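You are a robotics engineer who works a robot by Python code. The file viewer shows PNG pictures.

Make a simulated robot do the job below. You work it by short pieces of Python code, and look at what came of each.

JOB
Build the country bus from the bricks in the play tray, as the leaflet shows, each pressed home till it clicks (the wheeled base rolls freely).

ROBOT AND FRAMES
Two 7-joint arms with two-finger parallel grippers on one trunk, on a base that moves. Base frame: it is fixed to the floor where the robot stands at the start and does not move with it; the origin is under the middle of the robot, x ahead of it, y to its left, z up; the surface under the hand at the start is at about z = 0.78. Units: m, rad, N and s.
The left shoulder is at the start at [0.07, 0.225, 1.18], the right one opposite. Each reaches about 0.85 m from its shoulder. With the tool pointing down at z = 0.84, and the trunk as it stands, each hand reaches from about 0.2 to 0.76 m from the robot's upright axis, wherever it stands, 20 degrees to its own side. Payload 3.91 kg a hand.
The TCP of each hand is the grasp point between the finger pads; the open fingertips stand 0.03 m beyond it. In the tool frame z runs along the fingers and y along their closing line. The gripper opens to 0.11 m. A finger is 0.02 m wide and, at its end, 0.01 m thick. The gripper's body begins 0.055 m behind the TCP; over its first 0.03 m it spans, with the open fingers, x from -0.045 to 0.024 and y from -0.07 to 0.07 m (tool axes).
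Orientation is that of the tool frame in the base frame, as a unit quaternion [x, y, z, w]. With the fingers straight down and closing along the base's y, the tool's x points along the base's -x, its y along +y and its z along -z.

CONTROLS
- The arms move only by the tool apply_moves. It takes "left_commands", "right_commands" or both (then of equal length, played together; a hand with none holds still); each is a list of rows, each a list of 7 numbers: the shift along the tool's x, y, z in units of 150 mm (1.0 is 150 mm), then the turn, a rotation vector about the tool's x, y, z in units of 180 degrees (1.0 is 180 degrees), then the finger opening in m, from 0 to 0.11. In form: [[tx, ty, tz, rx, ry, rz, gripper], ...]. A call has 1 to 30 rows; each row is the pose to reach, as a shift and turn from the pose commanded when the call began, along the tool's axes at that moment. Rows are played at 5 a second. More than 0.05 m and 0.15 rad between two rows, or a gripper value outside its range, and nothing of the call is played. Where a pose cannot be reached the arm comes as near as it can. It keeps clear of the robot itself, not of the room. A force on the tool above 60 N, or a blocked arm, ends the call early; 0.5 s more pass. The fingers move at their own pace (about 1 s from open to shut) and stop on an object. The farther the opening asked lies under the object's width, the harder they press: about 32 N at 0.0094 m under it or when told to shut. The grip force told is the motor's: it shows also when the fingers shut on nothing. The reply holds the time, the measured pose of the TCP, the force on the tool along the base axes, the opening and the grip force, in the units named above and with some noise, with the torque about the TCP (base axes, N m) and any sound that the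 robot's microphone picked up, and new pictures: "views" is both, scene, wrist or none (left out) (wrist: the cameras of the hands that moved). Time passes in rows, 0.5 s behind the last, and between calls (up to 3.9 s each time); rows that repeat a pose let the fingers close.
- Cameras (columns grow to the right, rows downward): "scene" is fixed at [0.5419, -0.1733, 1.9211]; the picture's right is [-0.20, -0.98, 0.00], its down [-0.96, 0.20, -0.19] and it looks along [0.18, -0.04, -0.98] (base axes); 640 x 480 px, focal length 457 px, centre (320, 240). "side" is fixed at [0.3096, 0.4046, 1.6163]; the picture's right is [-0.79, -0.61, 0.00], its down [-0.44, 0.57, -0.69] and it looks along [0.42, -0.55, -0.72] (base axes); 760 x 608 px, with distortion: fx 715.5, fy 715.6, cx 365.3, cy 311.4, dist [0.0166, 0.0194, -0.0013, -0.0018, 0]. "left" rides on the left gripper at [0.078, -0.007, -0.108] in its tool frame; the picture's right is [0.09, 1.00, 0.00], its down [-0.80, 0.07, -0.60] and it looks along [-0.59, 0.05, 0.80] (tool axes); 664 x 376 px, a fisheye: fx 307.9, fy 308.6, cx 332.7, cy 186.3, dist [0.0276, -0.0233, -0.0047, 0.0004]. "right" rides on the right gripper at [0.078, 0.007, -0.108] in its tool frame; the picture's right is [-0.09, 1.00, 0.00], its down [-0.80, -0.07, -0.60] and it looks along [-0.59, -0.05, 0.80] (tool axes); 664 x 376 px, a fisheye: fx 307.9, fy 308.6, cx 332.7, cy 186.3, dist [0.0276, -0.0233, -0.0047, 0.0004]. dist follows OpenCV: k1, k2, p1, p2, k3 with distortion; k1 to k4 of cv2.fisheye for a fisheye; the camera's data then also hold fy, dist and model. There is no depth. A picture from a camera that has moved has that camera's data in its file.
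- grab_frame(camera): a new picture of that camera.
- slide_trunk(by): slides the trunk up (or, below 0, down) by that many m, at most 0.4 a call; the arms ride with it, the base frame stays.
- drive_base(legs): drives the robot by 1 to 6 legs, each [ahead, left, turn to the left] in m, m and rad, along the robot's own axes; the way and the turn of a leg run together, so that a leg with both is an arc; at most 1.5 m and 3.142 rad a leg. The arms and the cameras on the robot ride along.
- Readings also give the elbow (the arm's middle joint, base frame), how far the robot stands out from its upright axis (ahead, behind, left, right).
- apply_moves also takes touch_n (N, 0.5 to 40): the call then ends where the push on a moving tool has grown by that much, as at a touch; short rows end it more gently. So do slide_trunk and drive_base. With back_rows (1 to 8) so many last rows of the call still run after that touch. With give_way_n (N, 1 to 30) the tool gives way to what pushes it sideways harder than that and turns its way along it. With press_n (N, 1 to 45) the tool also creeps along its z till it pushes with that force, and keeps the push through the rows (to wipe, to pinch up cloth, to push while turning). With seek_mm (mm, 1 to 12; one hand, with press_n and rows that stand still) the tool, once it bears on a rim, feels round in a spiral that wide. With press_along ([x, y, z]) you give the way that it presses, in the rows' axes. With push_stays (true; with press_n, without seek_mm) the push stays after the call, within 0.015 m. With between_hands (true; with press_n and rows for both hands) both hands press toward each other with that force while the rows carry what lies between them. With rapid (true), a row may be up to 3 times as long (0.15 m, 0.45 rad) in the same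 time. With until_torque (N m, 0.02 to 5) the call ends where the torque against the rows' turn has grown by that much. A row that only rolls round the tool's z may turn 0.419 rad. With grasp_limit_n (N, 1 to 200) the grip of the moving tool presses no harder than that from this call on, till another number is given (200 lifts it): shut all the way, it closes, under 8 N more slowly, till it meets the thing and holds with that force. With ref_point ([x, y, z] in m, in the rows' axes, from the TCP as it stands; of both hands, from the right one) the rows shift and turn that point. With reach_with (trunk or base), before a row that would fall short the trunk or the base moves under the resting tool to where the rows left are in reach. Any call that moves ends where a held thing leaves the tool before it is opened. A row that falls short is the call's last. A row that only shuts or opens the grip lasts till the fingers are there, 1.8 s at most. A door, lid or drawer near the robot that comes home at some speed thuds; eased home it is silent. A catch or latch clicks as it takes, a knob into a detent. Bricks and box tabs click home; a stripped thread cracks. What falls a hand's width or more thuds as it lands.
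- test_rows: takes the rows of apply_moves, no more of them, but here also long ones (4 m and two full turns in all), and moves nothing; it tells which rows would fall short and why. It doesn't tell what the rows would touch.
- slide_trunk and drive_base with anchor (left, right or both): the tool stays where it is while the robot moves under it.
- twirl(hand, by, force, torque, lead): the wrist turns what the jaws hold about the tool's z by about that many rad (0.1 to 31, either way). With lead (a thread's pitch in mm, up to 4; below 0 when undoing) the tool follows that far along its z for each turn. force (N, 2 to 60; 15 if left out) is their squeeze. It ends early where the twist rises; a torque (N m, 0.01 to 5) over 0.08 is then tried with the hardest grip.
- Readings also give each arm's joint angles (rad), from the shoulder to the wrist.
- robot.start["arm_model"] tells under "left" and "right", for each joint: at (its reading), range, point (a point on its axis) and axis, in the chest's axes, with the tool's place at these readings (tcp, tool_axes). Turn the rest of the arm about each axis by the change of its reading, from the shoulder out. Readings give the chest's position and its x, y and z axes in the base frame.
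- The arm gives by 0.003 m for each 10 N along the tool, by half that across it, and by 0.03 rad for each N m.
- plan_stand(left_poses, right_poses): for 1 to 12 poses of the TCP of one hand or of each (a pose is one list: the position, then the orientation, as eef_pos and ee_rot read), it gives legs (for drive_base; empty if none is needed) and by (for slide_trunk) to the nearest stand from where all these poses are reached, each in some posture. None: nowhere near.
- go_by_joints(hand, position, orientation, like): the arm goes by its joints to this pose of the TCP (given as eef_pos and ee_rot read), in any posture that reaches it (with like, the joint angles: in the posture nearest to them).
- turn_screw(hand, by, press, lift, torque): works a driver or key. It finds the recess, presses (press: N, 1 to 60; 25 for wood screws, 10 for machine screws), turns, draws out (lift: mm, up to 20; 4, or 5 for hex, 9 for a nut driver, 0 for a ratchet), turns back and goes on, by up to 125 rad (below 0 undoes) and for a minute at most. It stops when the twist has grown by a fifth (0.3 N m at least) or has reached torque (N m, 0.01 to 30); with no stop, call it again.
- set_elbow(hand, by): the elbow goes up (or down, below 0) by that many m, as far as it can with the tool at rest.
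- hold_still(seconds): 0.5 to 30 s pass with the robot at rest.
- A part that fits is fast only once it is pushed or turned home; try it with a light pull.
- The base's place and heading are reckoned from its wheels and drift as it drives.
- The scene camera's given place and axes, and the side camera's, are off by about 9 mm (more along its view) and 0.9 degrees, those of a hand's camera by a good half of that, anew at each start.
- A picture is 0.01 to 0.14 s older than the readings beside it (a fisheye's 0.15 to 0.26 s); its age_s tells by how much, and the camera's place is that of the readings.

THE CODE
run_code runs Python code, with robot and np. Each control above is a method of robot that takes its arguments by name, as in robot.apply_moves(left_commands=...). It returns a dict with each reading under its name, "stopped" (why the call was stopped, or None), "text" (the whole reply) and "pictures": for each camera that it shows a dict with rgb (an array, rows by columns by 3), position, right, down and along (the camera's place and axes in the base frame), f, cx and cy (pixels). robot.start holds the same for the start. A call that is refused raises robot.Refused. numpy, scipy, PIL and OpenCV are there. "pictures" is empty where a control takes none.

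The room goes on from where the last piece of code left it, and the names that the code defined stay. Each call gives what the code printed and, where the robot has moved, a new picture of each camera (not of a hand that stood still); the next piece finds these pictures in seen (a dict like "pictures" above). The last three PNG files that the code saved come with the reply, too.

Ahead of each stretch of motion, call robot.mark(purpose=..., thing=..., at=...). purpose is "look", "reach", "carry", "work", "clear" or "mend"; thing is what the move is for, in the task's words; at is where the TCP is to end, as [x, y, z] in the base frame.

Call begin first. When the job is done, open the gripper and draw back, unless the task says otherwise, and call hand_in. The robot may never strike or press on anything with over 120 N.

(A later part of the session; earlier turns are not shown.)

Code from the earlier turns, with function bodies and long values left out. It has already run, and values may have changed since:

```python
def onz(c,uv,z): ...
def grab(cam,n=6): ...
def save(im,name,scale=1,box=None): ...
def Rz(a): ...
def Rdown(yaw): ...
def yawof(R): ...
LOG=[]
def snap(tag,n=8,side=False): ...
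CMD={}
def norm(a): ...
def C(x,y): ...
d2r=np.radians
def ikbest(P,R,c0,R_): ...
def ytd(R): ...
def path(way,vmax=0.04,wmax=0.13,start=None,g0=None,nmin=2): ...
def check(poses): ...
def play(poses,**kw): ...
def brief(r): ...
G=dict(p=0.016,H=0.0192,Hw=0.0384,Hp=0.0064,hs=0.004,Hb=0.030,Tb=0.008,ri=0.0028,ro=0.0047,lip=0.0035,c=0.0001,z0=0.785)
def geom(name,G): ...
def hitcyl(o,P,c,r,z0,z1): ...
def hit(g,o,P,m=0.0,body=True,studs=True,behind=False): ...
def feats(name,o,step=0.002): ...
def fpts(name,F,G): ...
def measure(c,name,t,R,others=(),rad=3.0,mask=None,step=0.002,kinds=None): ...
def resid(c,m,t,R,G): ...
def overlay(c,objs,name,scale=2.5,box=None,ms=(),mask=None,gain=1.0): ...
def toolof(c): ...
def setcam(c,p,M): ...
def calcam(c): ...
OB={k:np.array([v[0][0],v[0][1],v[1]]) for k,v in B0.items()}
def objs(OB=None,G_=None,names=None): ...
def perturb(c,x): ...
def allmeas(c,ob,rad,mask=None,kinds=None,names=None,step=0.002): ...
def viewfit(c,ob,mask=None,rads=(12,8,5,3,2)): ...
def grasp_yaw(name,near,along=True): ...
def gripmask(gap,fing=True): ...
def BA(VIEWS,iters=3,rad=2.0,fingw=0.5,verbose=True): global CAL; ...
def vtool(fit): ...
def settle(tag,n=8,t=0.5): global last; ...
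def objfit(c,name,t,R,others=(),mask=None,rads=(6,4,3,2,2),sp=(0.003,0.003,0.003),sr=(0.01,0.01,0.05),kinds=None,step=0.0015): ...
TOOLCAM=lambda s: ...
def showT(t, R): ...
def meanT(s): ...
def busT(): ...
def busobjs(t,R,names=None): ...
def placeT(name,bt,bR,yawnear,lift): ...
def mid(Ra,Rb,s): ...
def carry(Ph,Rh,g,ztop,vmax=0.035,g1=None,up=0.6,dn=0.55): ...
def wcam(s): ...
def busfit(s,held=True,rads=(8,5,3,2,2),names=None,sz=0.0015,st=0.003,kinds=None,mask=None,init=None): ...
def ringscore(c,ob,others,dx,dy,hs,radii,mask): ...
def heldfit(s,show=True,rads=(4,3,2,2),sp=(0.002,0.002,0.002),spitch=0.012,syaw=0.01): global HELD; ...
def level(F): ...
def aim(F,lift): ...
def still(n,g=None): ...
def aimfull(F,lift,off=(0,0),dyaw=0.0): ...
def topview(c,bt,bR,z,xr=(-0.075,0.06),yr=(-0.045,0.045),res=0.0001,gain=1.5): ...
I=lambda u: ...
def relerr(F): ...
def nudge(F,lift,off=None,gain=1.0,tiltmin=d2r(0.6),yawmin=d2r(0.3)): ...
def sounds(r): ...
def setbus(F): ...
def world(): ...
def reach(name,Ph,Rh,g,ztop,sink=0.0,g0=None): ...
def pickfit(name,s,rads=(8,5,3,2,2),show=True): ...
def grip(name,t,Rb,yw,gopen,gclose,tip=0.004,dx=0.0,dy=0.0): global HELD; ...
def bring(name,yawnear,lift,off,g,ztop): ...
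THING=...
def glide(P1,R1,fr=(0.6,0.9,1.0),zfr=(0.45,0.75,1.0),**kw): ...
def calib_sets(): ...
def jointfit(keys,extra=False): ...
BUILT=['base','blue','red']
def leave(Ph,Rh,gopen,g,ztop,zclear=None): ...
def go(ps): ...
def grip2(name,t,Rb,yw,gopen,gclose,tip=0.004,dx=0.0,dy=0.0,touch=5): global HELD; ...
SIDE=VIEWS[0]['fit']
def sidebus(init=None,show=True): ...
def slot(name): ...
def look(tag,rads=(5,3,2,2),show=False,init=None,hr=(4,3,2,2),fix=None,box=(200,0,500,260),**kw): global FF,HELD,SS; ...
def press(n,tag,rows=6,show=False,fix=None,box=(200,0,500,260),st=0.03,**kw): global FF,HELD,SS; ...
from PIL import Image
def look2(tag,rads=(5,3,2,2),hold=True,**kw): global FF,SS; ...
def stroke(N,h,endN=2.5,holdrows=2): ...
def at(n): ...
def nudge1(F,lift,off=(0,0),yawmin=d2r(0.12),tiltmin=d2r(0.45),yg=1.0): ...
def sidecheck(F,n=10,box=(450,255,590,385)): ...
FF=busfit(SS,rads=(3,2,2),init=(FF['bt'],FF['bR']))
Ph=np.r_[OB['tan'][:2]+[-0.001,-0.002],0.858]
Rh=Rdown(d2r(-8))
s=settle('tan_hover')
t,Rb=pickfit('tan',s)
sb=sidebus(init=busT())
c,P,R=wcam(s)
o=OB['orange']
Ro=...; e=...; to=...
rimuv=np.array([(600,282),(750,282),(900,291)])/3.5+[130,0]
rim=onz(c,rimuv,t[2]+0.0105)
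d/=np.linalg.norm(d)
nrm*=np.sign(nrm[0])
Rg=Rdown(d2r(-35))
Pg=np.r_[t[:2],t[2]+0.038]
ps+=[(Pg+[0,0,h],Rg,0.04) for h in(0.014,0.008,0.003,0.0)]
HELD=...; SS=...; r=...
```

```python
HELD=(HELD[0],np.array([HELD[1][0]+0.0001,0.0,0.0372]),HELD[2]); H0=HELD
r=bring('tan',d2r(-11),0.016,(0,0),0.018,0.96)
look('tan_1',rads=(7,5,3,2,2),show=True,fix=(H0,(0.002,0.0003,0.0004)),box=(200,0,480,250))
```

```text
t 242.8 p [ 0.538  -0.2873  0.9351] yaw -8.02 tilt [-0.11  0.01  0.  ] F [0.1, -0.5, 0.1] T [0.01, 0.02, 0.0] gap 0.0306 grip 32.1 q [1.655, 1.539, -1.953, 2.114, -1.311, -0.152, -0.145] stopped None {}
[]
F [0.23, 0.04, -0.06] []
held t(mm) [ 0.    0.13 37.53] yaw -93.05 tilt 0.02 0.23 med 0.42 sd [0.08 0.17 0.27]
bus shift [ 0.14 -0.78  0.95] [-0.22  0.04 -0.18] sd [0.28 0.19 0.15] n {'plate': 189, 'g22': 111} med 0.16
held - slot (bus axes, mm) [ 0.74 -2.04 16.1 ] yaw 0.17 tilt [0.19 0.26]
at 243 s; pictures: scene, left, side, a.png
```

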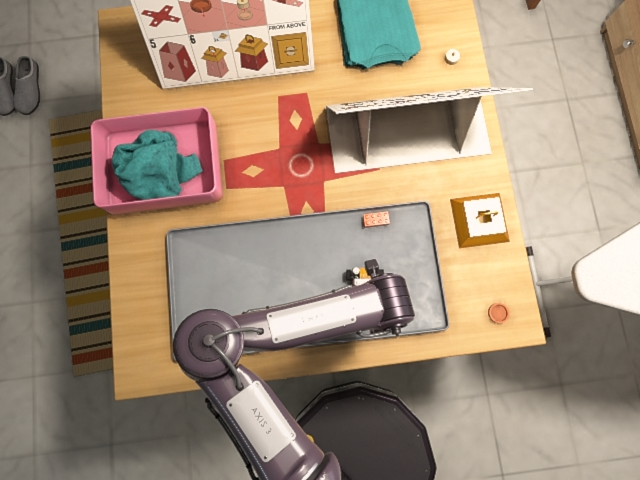

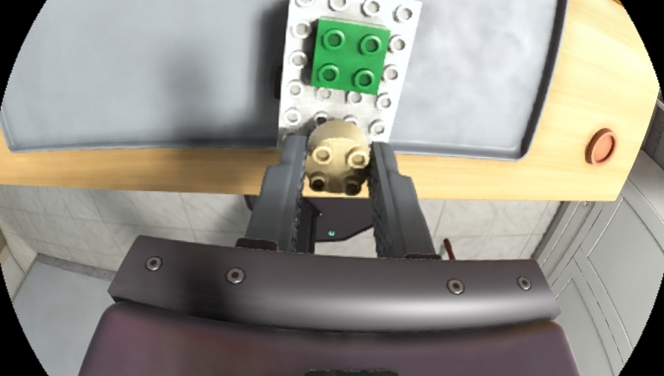

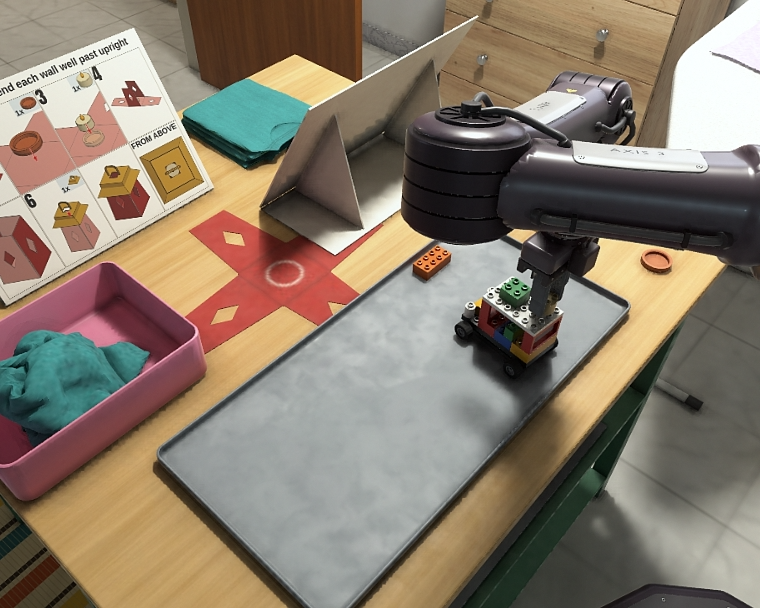

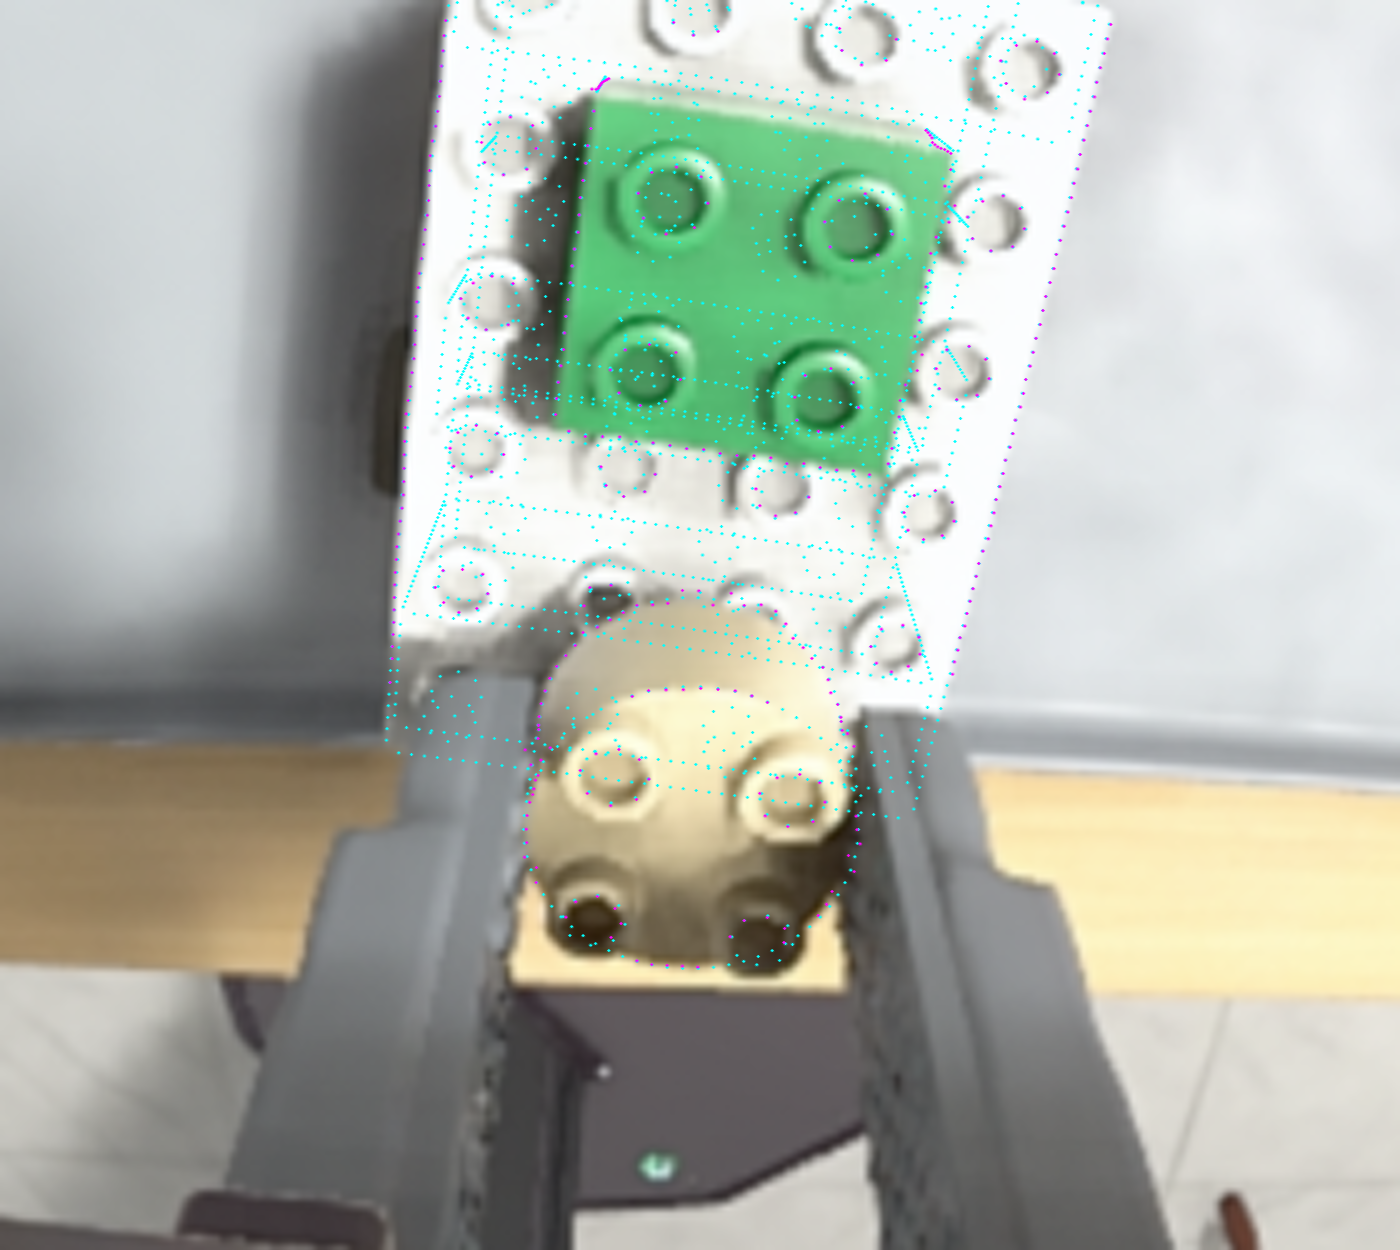

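```python
HELD=('tan',np.array([-0.00015,0.00003,0.0373]),H0[2]); FIX=(HELD,(0.001,0.0003,0.0002))
FF=busfit(SS,rads=(3,2,2),init=(FF['bt'],FF['bR']))
glide(*nudge1(FF,0.0075,off=(0,0.00005),yawmin=d2r(0.5),tiltmin=d2r(0.6)))
look2('tan_2')
rel,e,tl=relerr(FF); print(rel*1000)
if np.hypot(*rel[:2])<0.0012 and rel[2]>0.0055:
    glide(*nudge1(FF,0.0020,off=(0,0.00005),yawmin=d2r(0.6),tiltmin=d2r(0.6)),fr=(1,1),zfr=(0.3,1))
    look2('tan_3',st=0.01)
    overlay(FF['c'],[o for o in FF['ob'] if o[0] in('tan','g22','plate')],'a.png',6,(230,0,450,220),gain=1.0)
```

```text
bus shift [-0.07 -0.17 -0.01] [-0.1   0.03 -0.01] sd [0.28 0.19 0.15] n {'plate': 189, 'g22': 111} med 0.15
held - slot (bus axes, mm) [ 0.59 -1.98 16.32] yaw 0.09 tilt [0.29 0.09]
F [-0.12, -0.48, -0.1] []
bus shift [ 0.16 -0.4  -0.28] [ 0.02 -0.01 -0.11] sd [0.28 0.18 0.14] n {'plate': 175, 'g22': 111} med 0.15
held - slot (bus axes, mm) [ 0.22 -0.18  7.25] yaw 0.16 tilt [0.29 0.09]
[ 0.2162 -0.1782  7.2475]
F [-0.08, 0.51, 0.94] []
bus shift [-0.58  0.32 -0.31] [ 0.05  0.02 -0.02] sd [0.47 0.21 0.13] n {'plate': 164, 'g22': 110} med 0.14
held - slot (bus axes, mm) [ 0.15 -0.06  2.61] yaw 0.17 tilt [0.25 0.09]
at 246 s; pictures: scene, left, side, a.png
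```

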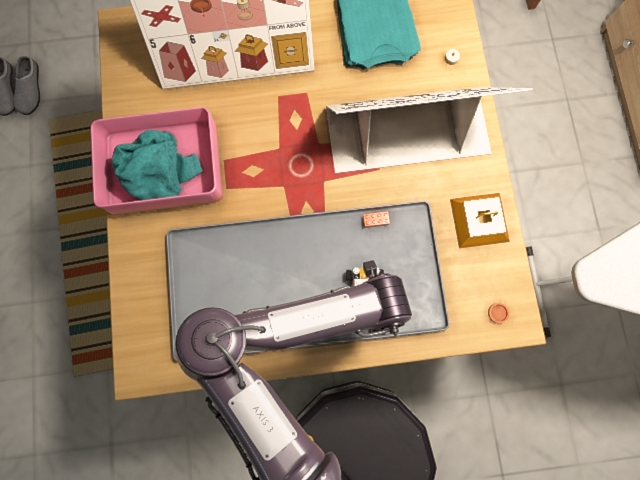

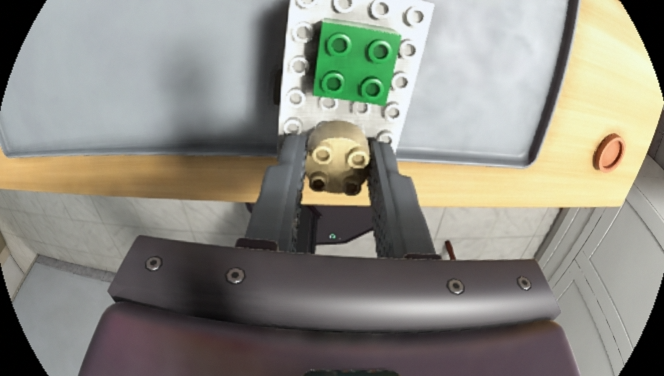

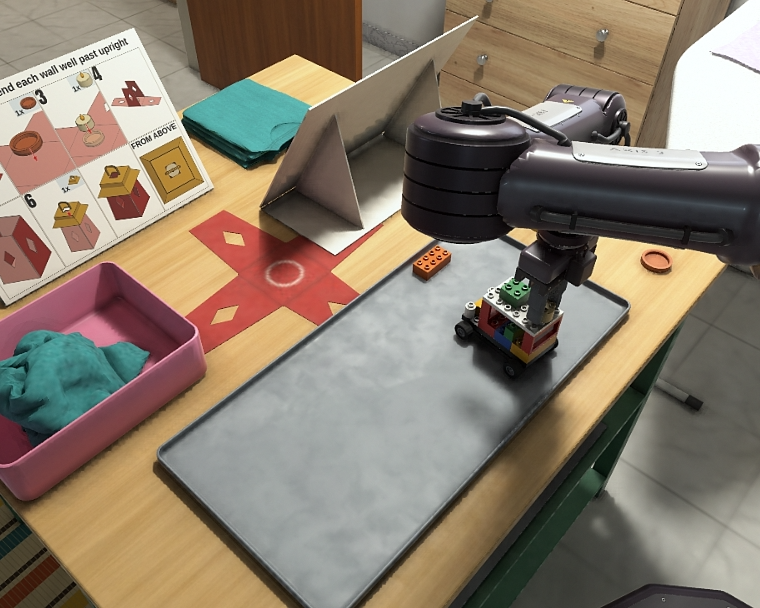

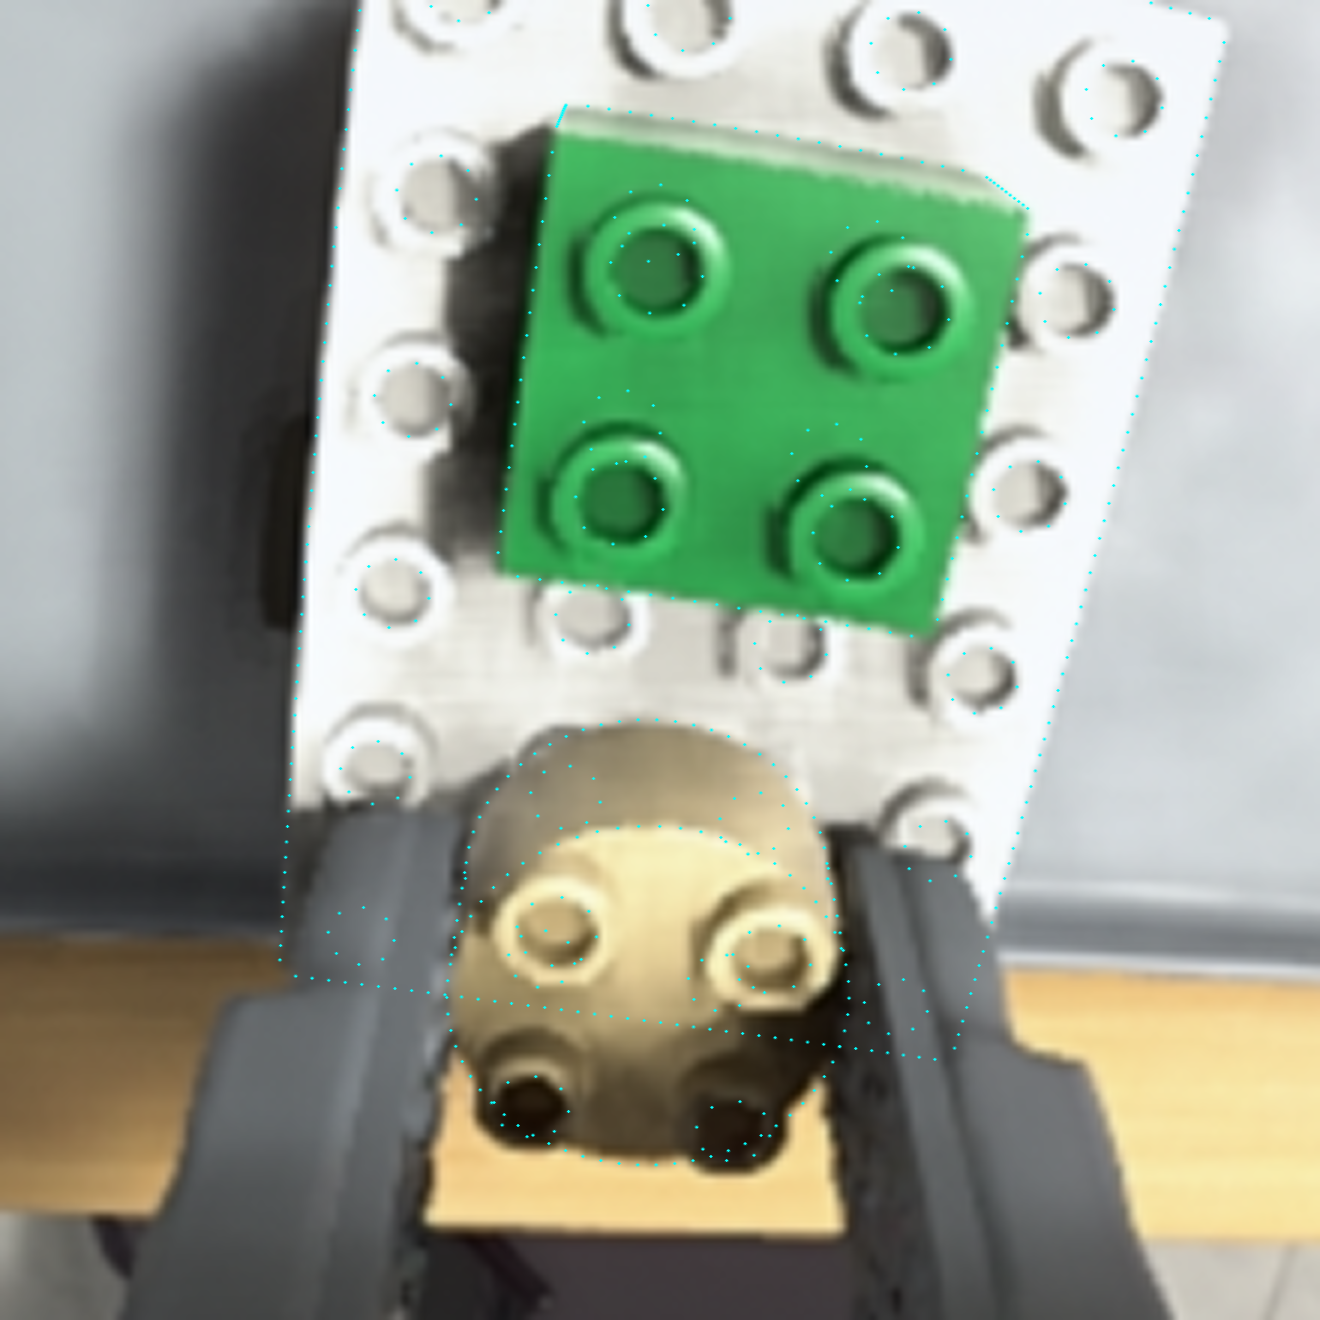

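```python
Pg=placeT('tan',FF['bt'],FF['bR'],d2r(-8),0)[0]
robot.mark(purpose="work",thing=THING['tan'],at=[float(x) for x in Pg])
r=play(stroke(21,0.0031,endN=2.0)); brief(r); print(sounds(r)); last=r
look2('tan_4',rads=(7,5,3,2,2),hold=False,st=0.05)
HELD=FIX[0]; m=heldfit(SS,sp=(0.001,0.0003,0.001))
c1,_=grab('side',8); save(255*(c1['rgb']/255)**(1/1.2),'b.png',9,(450,255,590,385))
```

```text
t 247.7 p [ 0.5392 -0.2852  0.9179] yaw -7.45 tilt [-0.02 -0.34 -0.  ] F [0.7, -0.1, 3.5] T [-0.01, -0.08, -0.01] gap 0.0306 grip 32.2 q [1.611, 1.527, -1.97, 2.086, -1.253, -0.171, -0.161] stopped None {'heard': 'click'}
['heard: click']
F None ['heard: click']
bus shift [ 0.45  0.37 -0.01] [0.06 0.04 0.54] sd [0.5  0.21 0.13] n {'plate': 167, 'g22': 111} med 0.16
held - slot (bus axes, mm) [ 0.2  -0.08 -0.49] yaw 0.26 tilt [ 0.21 -0.13]
held t(mm) [-0.44  0.11 37.89] yaw -93.18 tilt -0.00 0.14 med 0.33 sd [0.09 0.18 0.35]
at 248 s; pictures: scene, left, side, b.png
```

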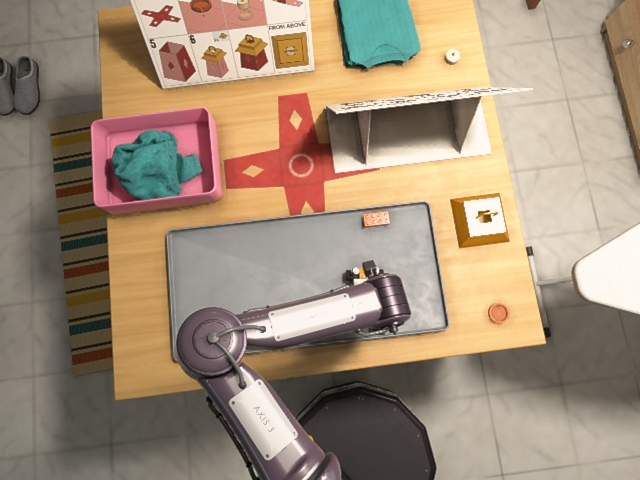

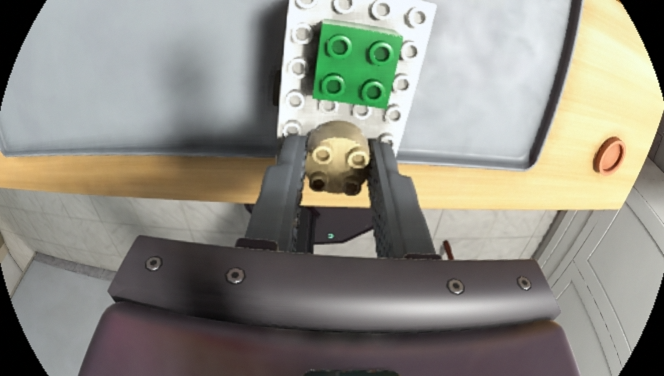

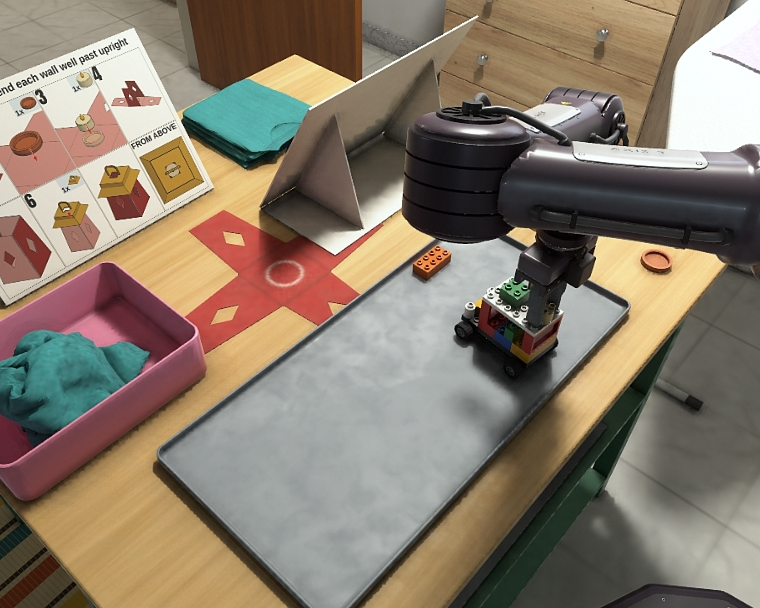

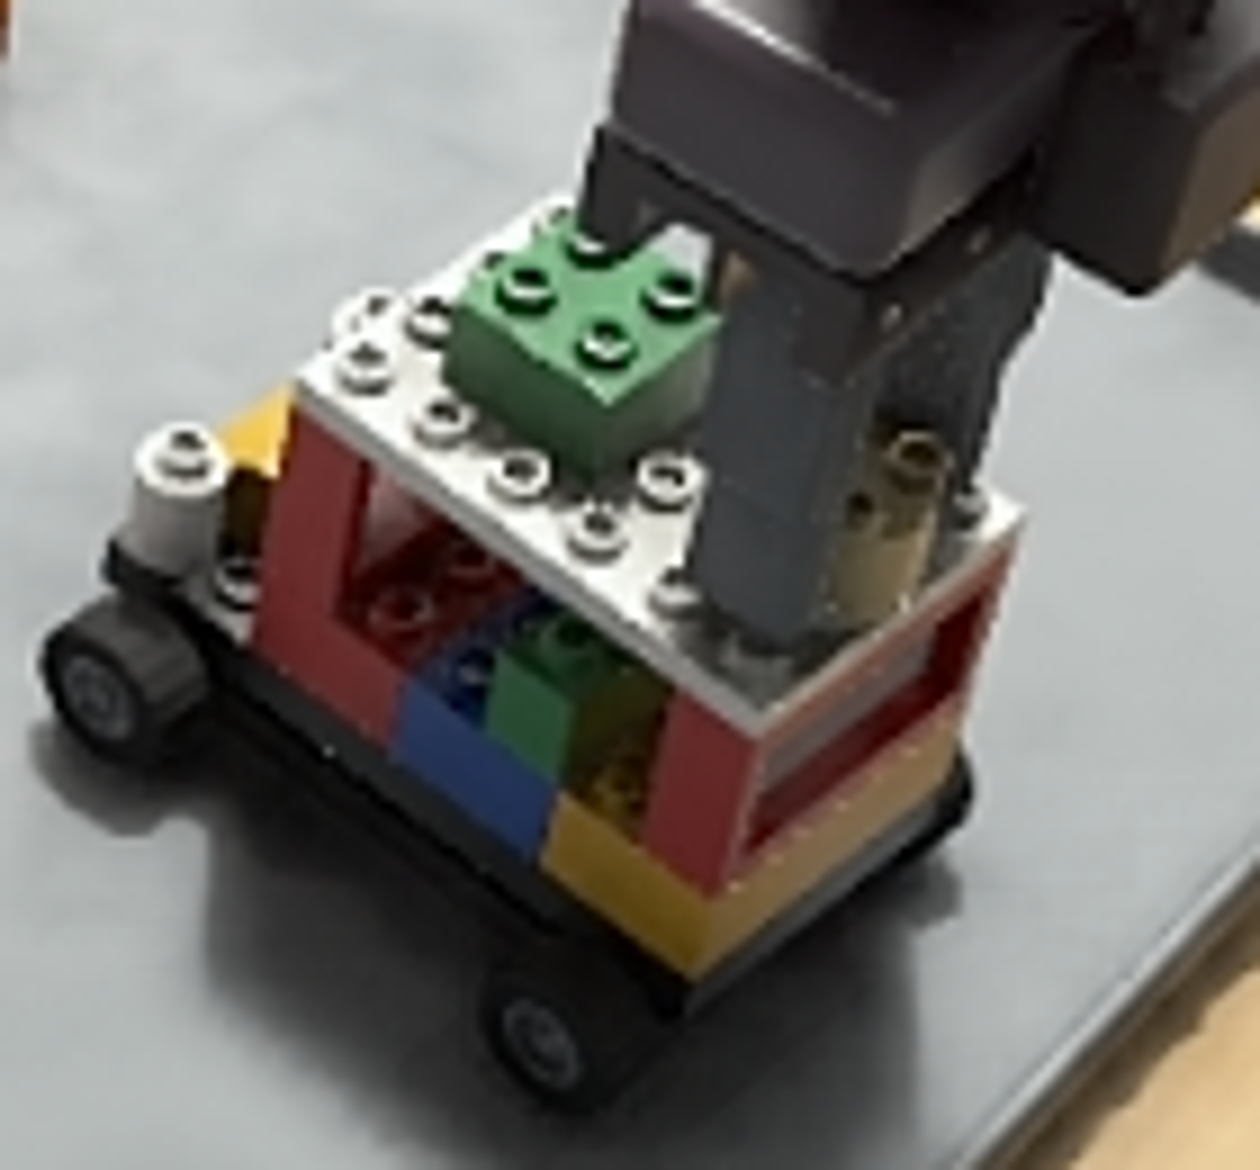

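```python
BUILT.append('tan'); setbus(FF)
p0,R0=CMD['left']; Pe=np.array([0.50,-0.275,1.08])
robot.mark(purpose="clear",thing="finished country bus",at=[float(x) for x in Pe])
p1=p0+[0,0,0.0008]
ps=[(p1,R0,0.046)]+path([(p1+[0,0,0.03],R0,0.055),(p1+[-0.008,0.002,0.08],R0,0.10),(Pe,R0,0.11)],vmax=0.035,start=(p1,R0),g0=0.046)
r=go(ps); last=r
sb=sidebus(init=busT(),show=False)
c1,_=grab('side',10); c1={**SIDE,'rgb':c1['rgb']}
save(255*(c1['rgb']/255)**(1/1.2),'a.png',9,(445,255,585,390))
ob=busobjs(*sb)
for n,t_,R_ in ob:
    t2,R2,m,e,sdv=objfit(c1,n,t_,R_,[o for o in ob if o[0]!=n],None,(2,1.5,1.5),sp=(0.00005,0.00005,0.002),sr=(0.0005,0.0005,0.0005))
    print(n,'dz mm',round((t2-t_)[2]*1000,2),'sd',round(sdv[2]*1000,2),'n',len(m['w']))
```

```text
t 253.3 p [ 0.4984 -0.2774  1.0797] yaw -7.68 tilt [ 0.23 -0.02  0.  ] F [0.5, -0.3, 0.0] T [0.02, -0.02, 0.0] gap 0.1101 grip 0.0 q [0.222, 2.058, -0.18, 2.417, -1.246, 0.354, 0.113] stopped None {}
[]
side: bus at [ 0.5874 -0.2923  0.7853] -10.81
few edges base
few edges base
few edges base
Traceback (most recent call last):
  File "code120", line 12, in <module>
    t2,R2,m,e,sdv=objfit(c1,n,t_,R_,[o for o in ob if o[0]!=n],None,(2,1.5,1.5),sp=(0.00005,0.00005,0.002),sr=(0.0005,0.0005,0.0005))
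                  ~~~~~~^^^^^^^^^^^^^^^^^^^^^^^^^^^^^^^^^^^^^^^^^^^^^^^^^^^^^^^^^^^^^^^^^^^^^^^^^^^^^^^^^^^^^^^^^^^^^^^^^^^^^^^^^^^^^
  File "code29", line 13, in objfit
    cov=np.linalg.inv(s.jac.T@s.jac)
                      ^
UnboundLocalError: cannot access local variable 's' where it is not associated with a value
at 253 s; pictures: scene, left, side, a.png
```

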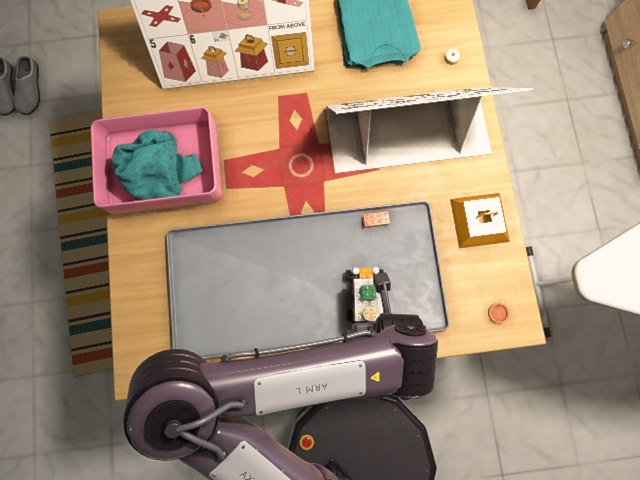

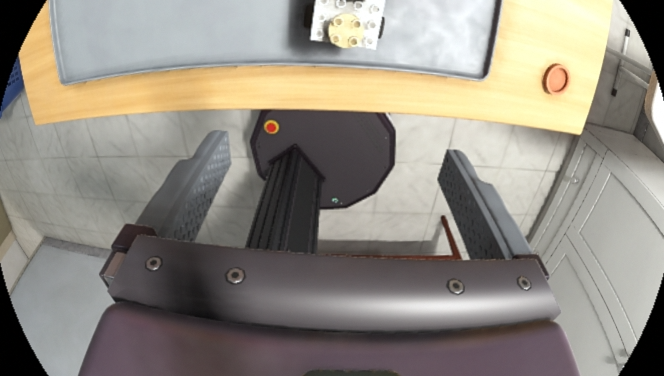

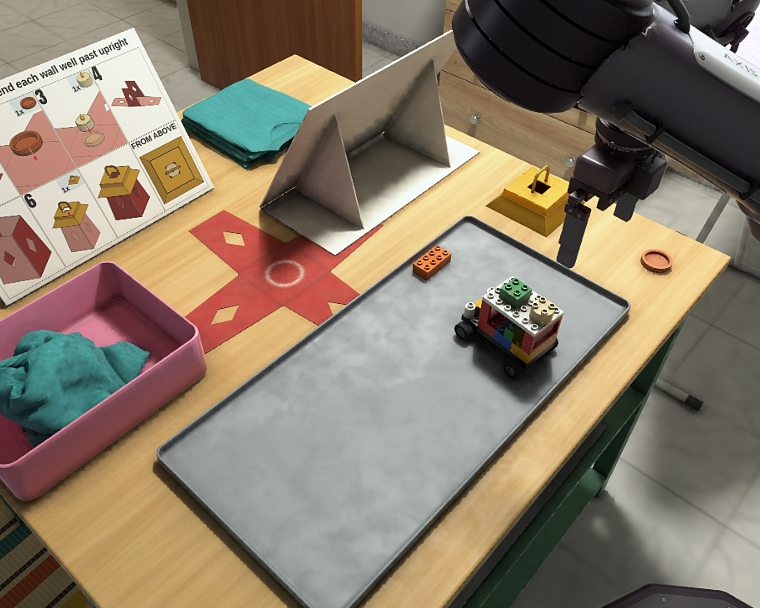

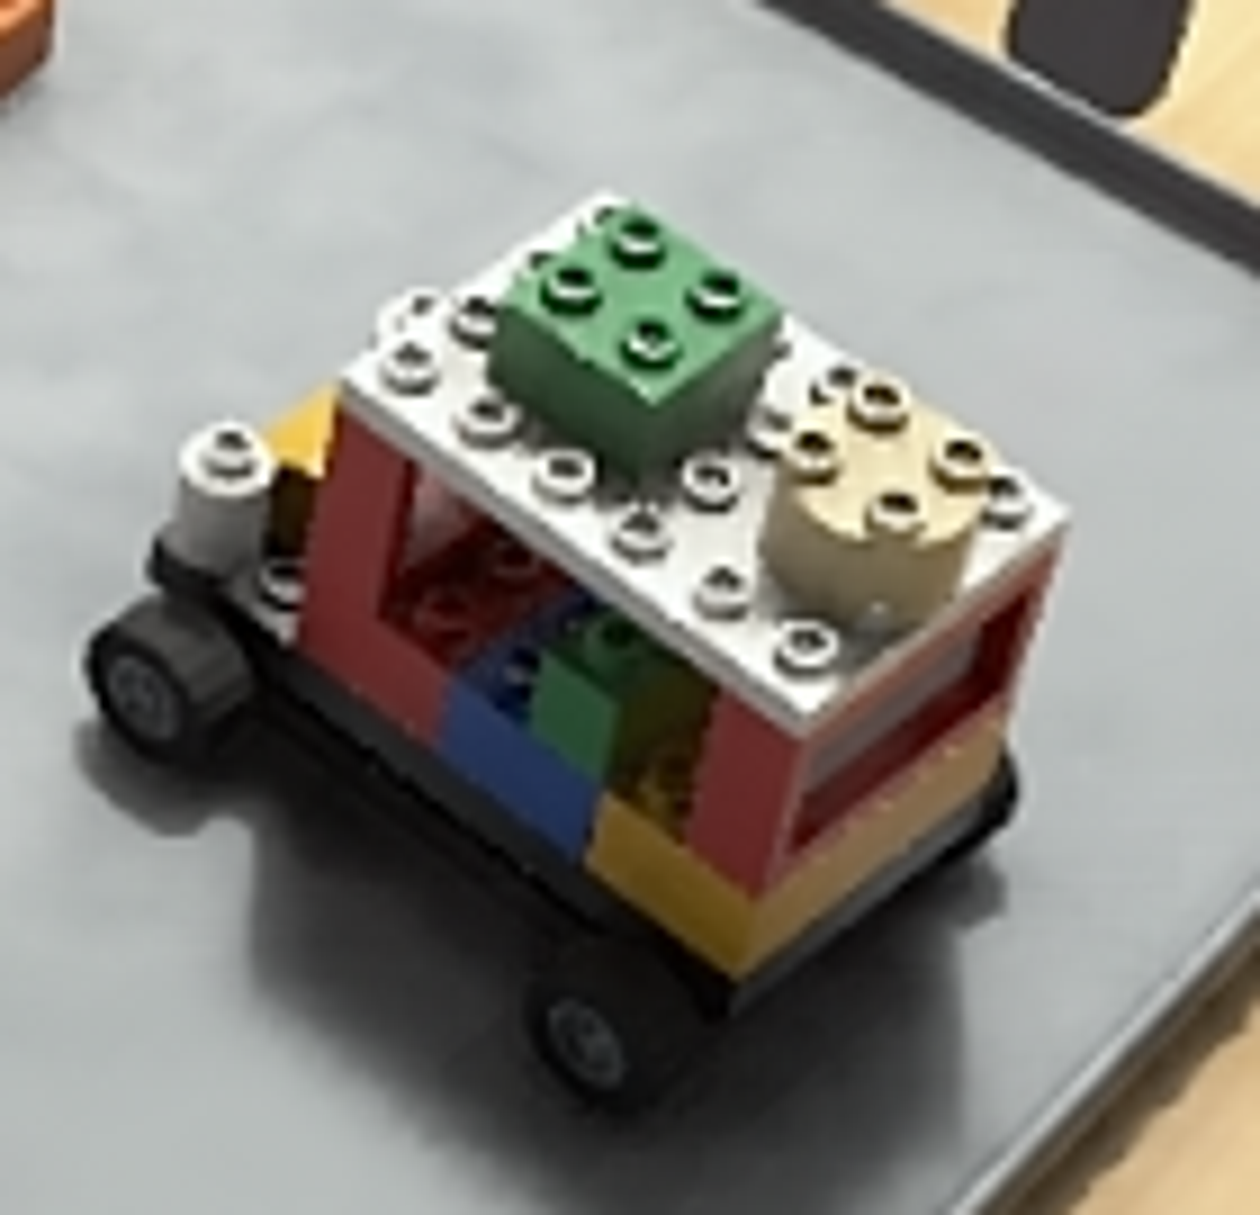

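```python
for n,t_,R_ in ob[1:]:
    try:
        t2,R2,m,e,sdv=objfit(c1,n,t_,R_,[o for o in ob if o[0]!=n],None,(2,1.5,1.5),sp=(0.00005,0.00005,0.002),sr=(0.0005,0.0005,0.0005))
        print(n,'dz mm',round((t2-t_)[2]*1000,2),'sd',round(sdv[2]*1000,2),'n',len(m['w']))
    except Exception as ex: print(n,'too little seen')
# right lamp, from the hand camera's stored picture of the nose
s_=[c for c in LOG if c['tag']=='win2_4'][-1]; B_=BUILT[:]; BUILT=[n for n in B_ if n not in('plate','g22','tan')]
F_=busfit(s_,held=False,rads=(7,5,3,2,2),names=['base','red','slope','g14','win2'],init=(np.array([0.5839,-0.2948,G['z0']]),Rz(d2r(-10.9)))); BUILT=B_
for n,t_,R_ in F_['ob']:
    if n in('w1','w2'):
        t2,R2,m,e,sdv=objfit(F_['c'],n,t_,R_,[o for o in F_['ob'] if o[0]!=n],gripmask(s_['gap']),(2,1.5,1.5),sp=(0.00005,0.00005,0.002),sr=(0.0005,0.0005,0.0005))
        print('hand cam',n,'dz mm',round((t2-t_)[2]*1000,2),'sd',round(sdv[2]*1000,2))
c2,_=grab('scene',6)
st0=robot.start['pictures']['scene']['rgb']
Image.fromarray(np.hstack([st0,np.clip(c2['rgb'],0,255).astype(np.uint8)])).resize((1920,720),Image.LANCZOS).save('c.png')
save(c2['rgb'],'d.png',9,(325,250,415,340))
```

```text
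blue dz mm -0.18 sd 0.39 n 32
red dz mm -0.11 sd 0.34 n 48
yellow dz mm -0.3 sd 0.24 n 90
slope dz mm 0.45 sd 0.57 n 16
w1 dz mm -0.09 sd 0.41 n 58
w2 dz mm 0.31 sd 0.99 n 9
g14 dz mm 0.15 sd 0.84 n 46
win1 dz mm -0.0 sd 2.0 n 65
win2 dz mm 0.0 sd 2.0 n 44
plate dz mm 0.01 sd 0.16 n 242
g22 dz mm 0.25 sd 0.3 n 114
tan dz mm 0.09 sd 0.36 n 72
bus shift [-0.54 -0.07 -0.34] [ 0.06 -0.07  0.07] sd [0.1  0.13 0.16] n {'base': 11, 'red': 32, 'slope': 86, 'g14': 86, 'win2': 73} med 0.13
hand cam w1 dz mm 0.54 sd 0.27
hand cam w2 dz mm 0.37 sd 0.31
at 253 s; pictures: c.png, d.png
```

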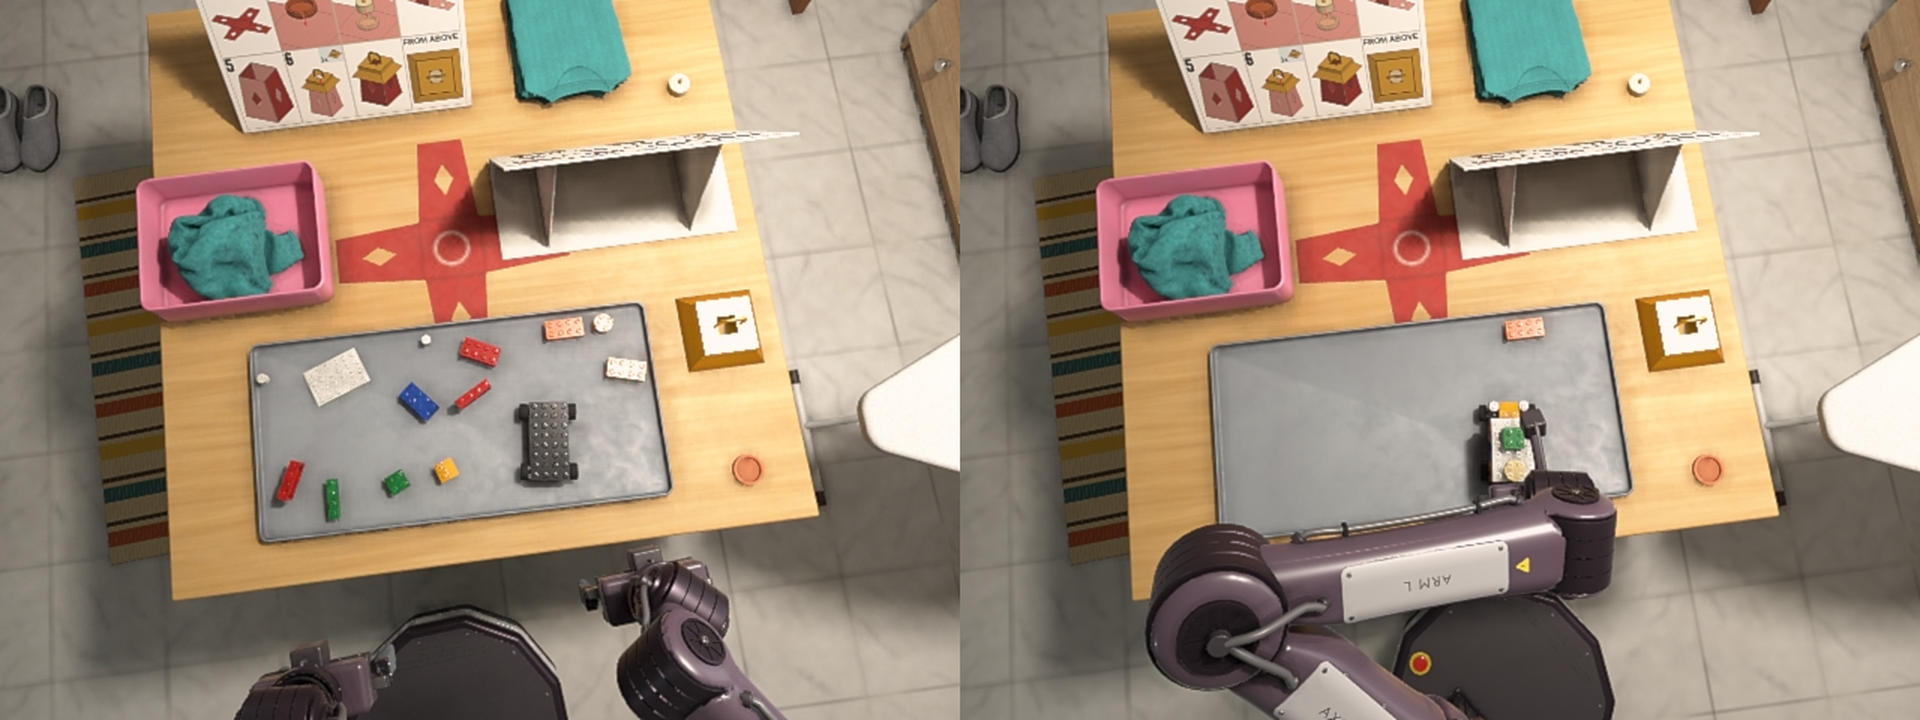

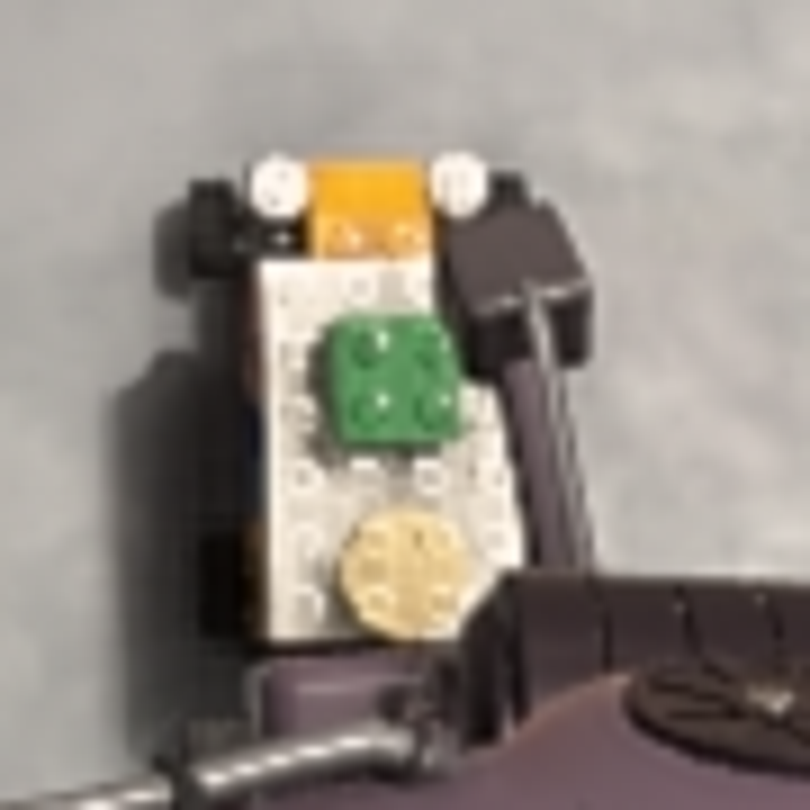

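Request:
hand_in()

```text
Handed in.
```

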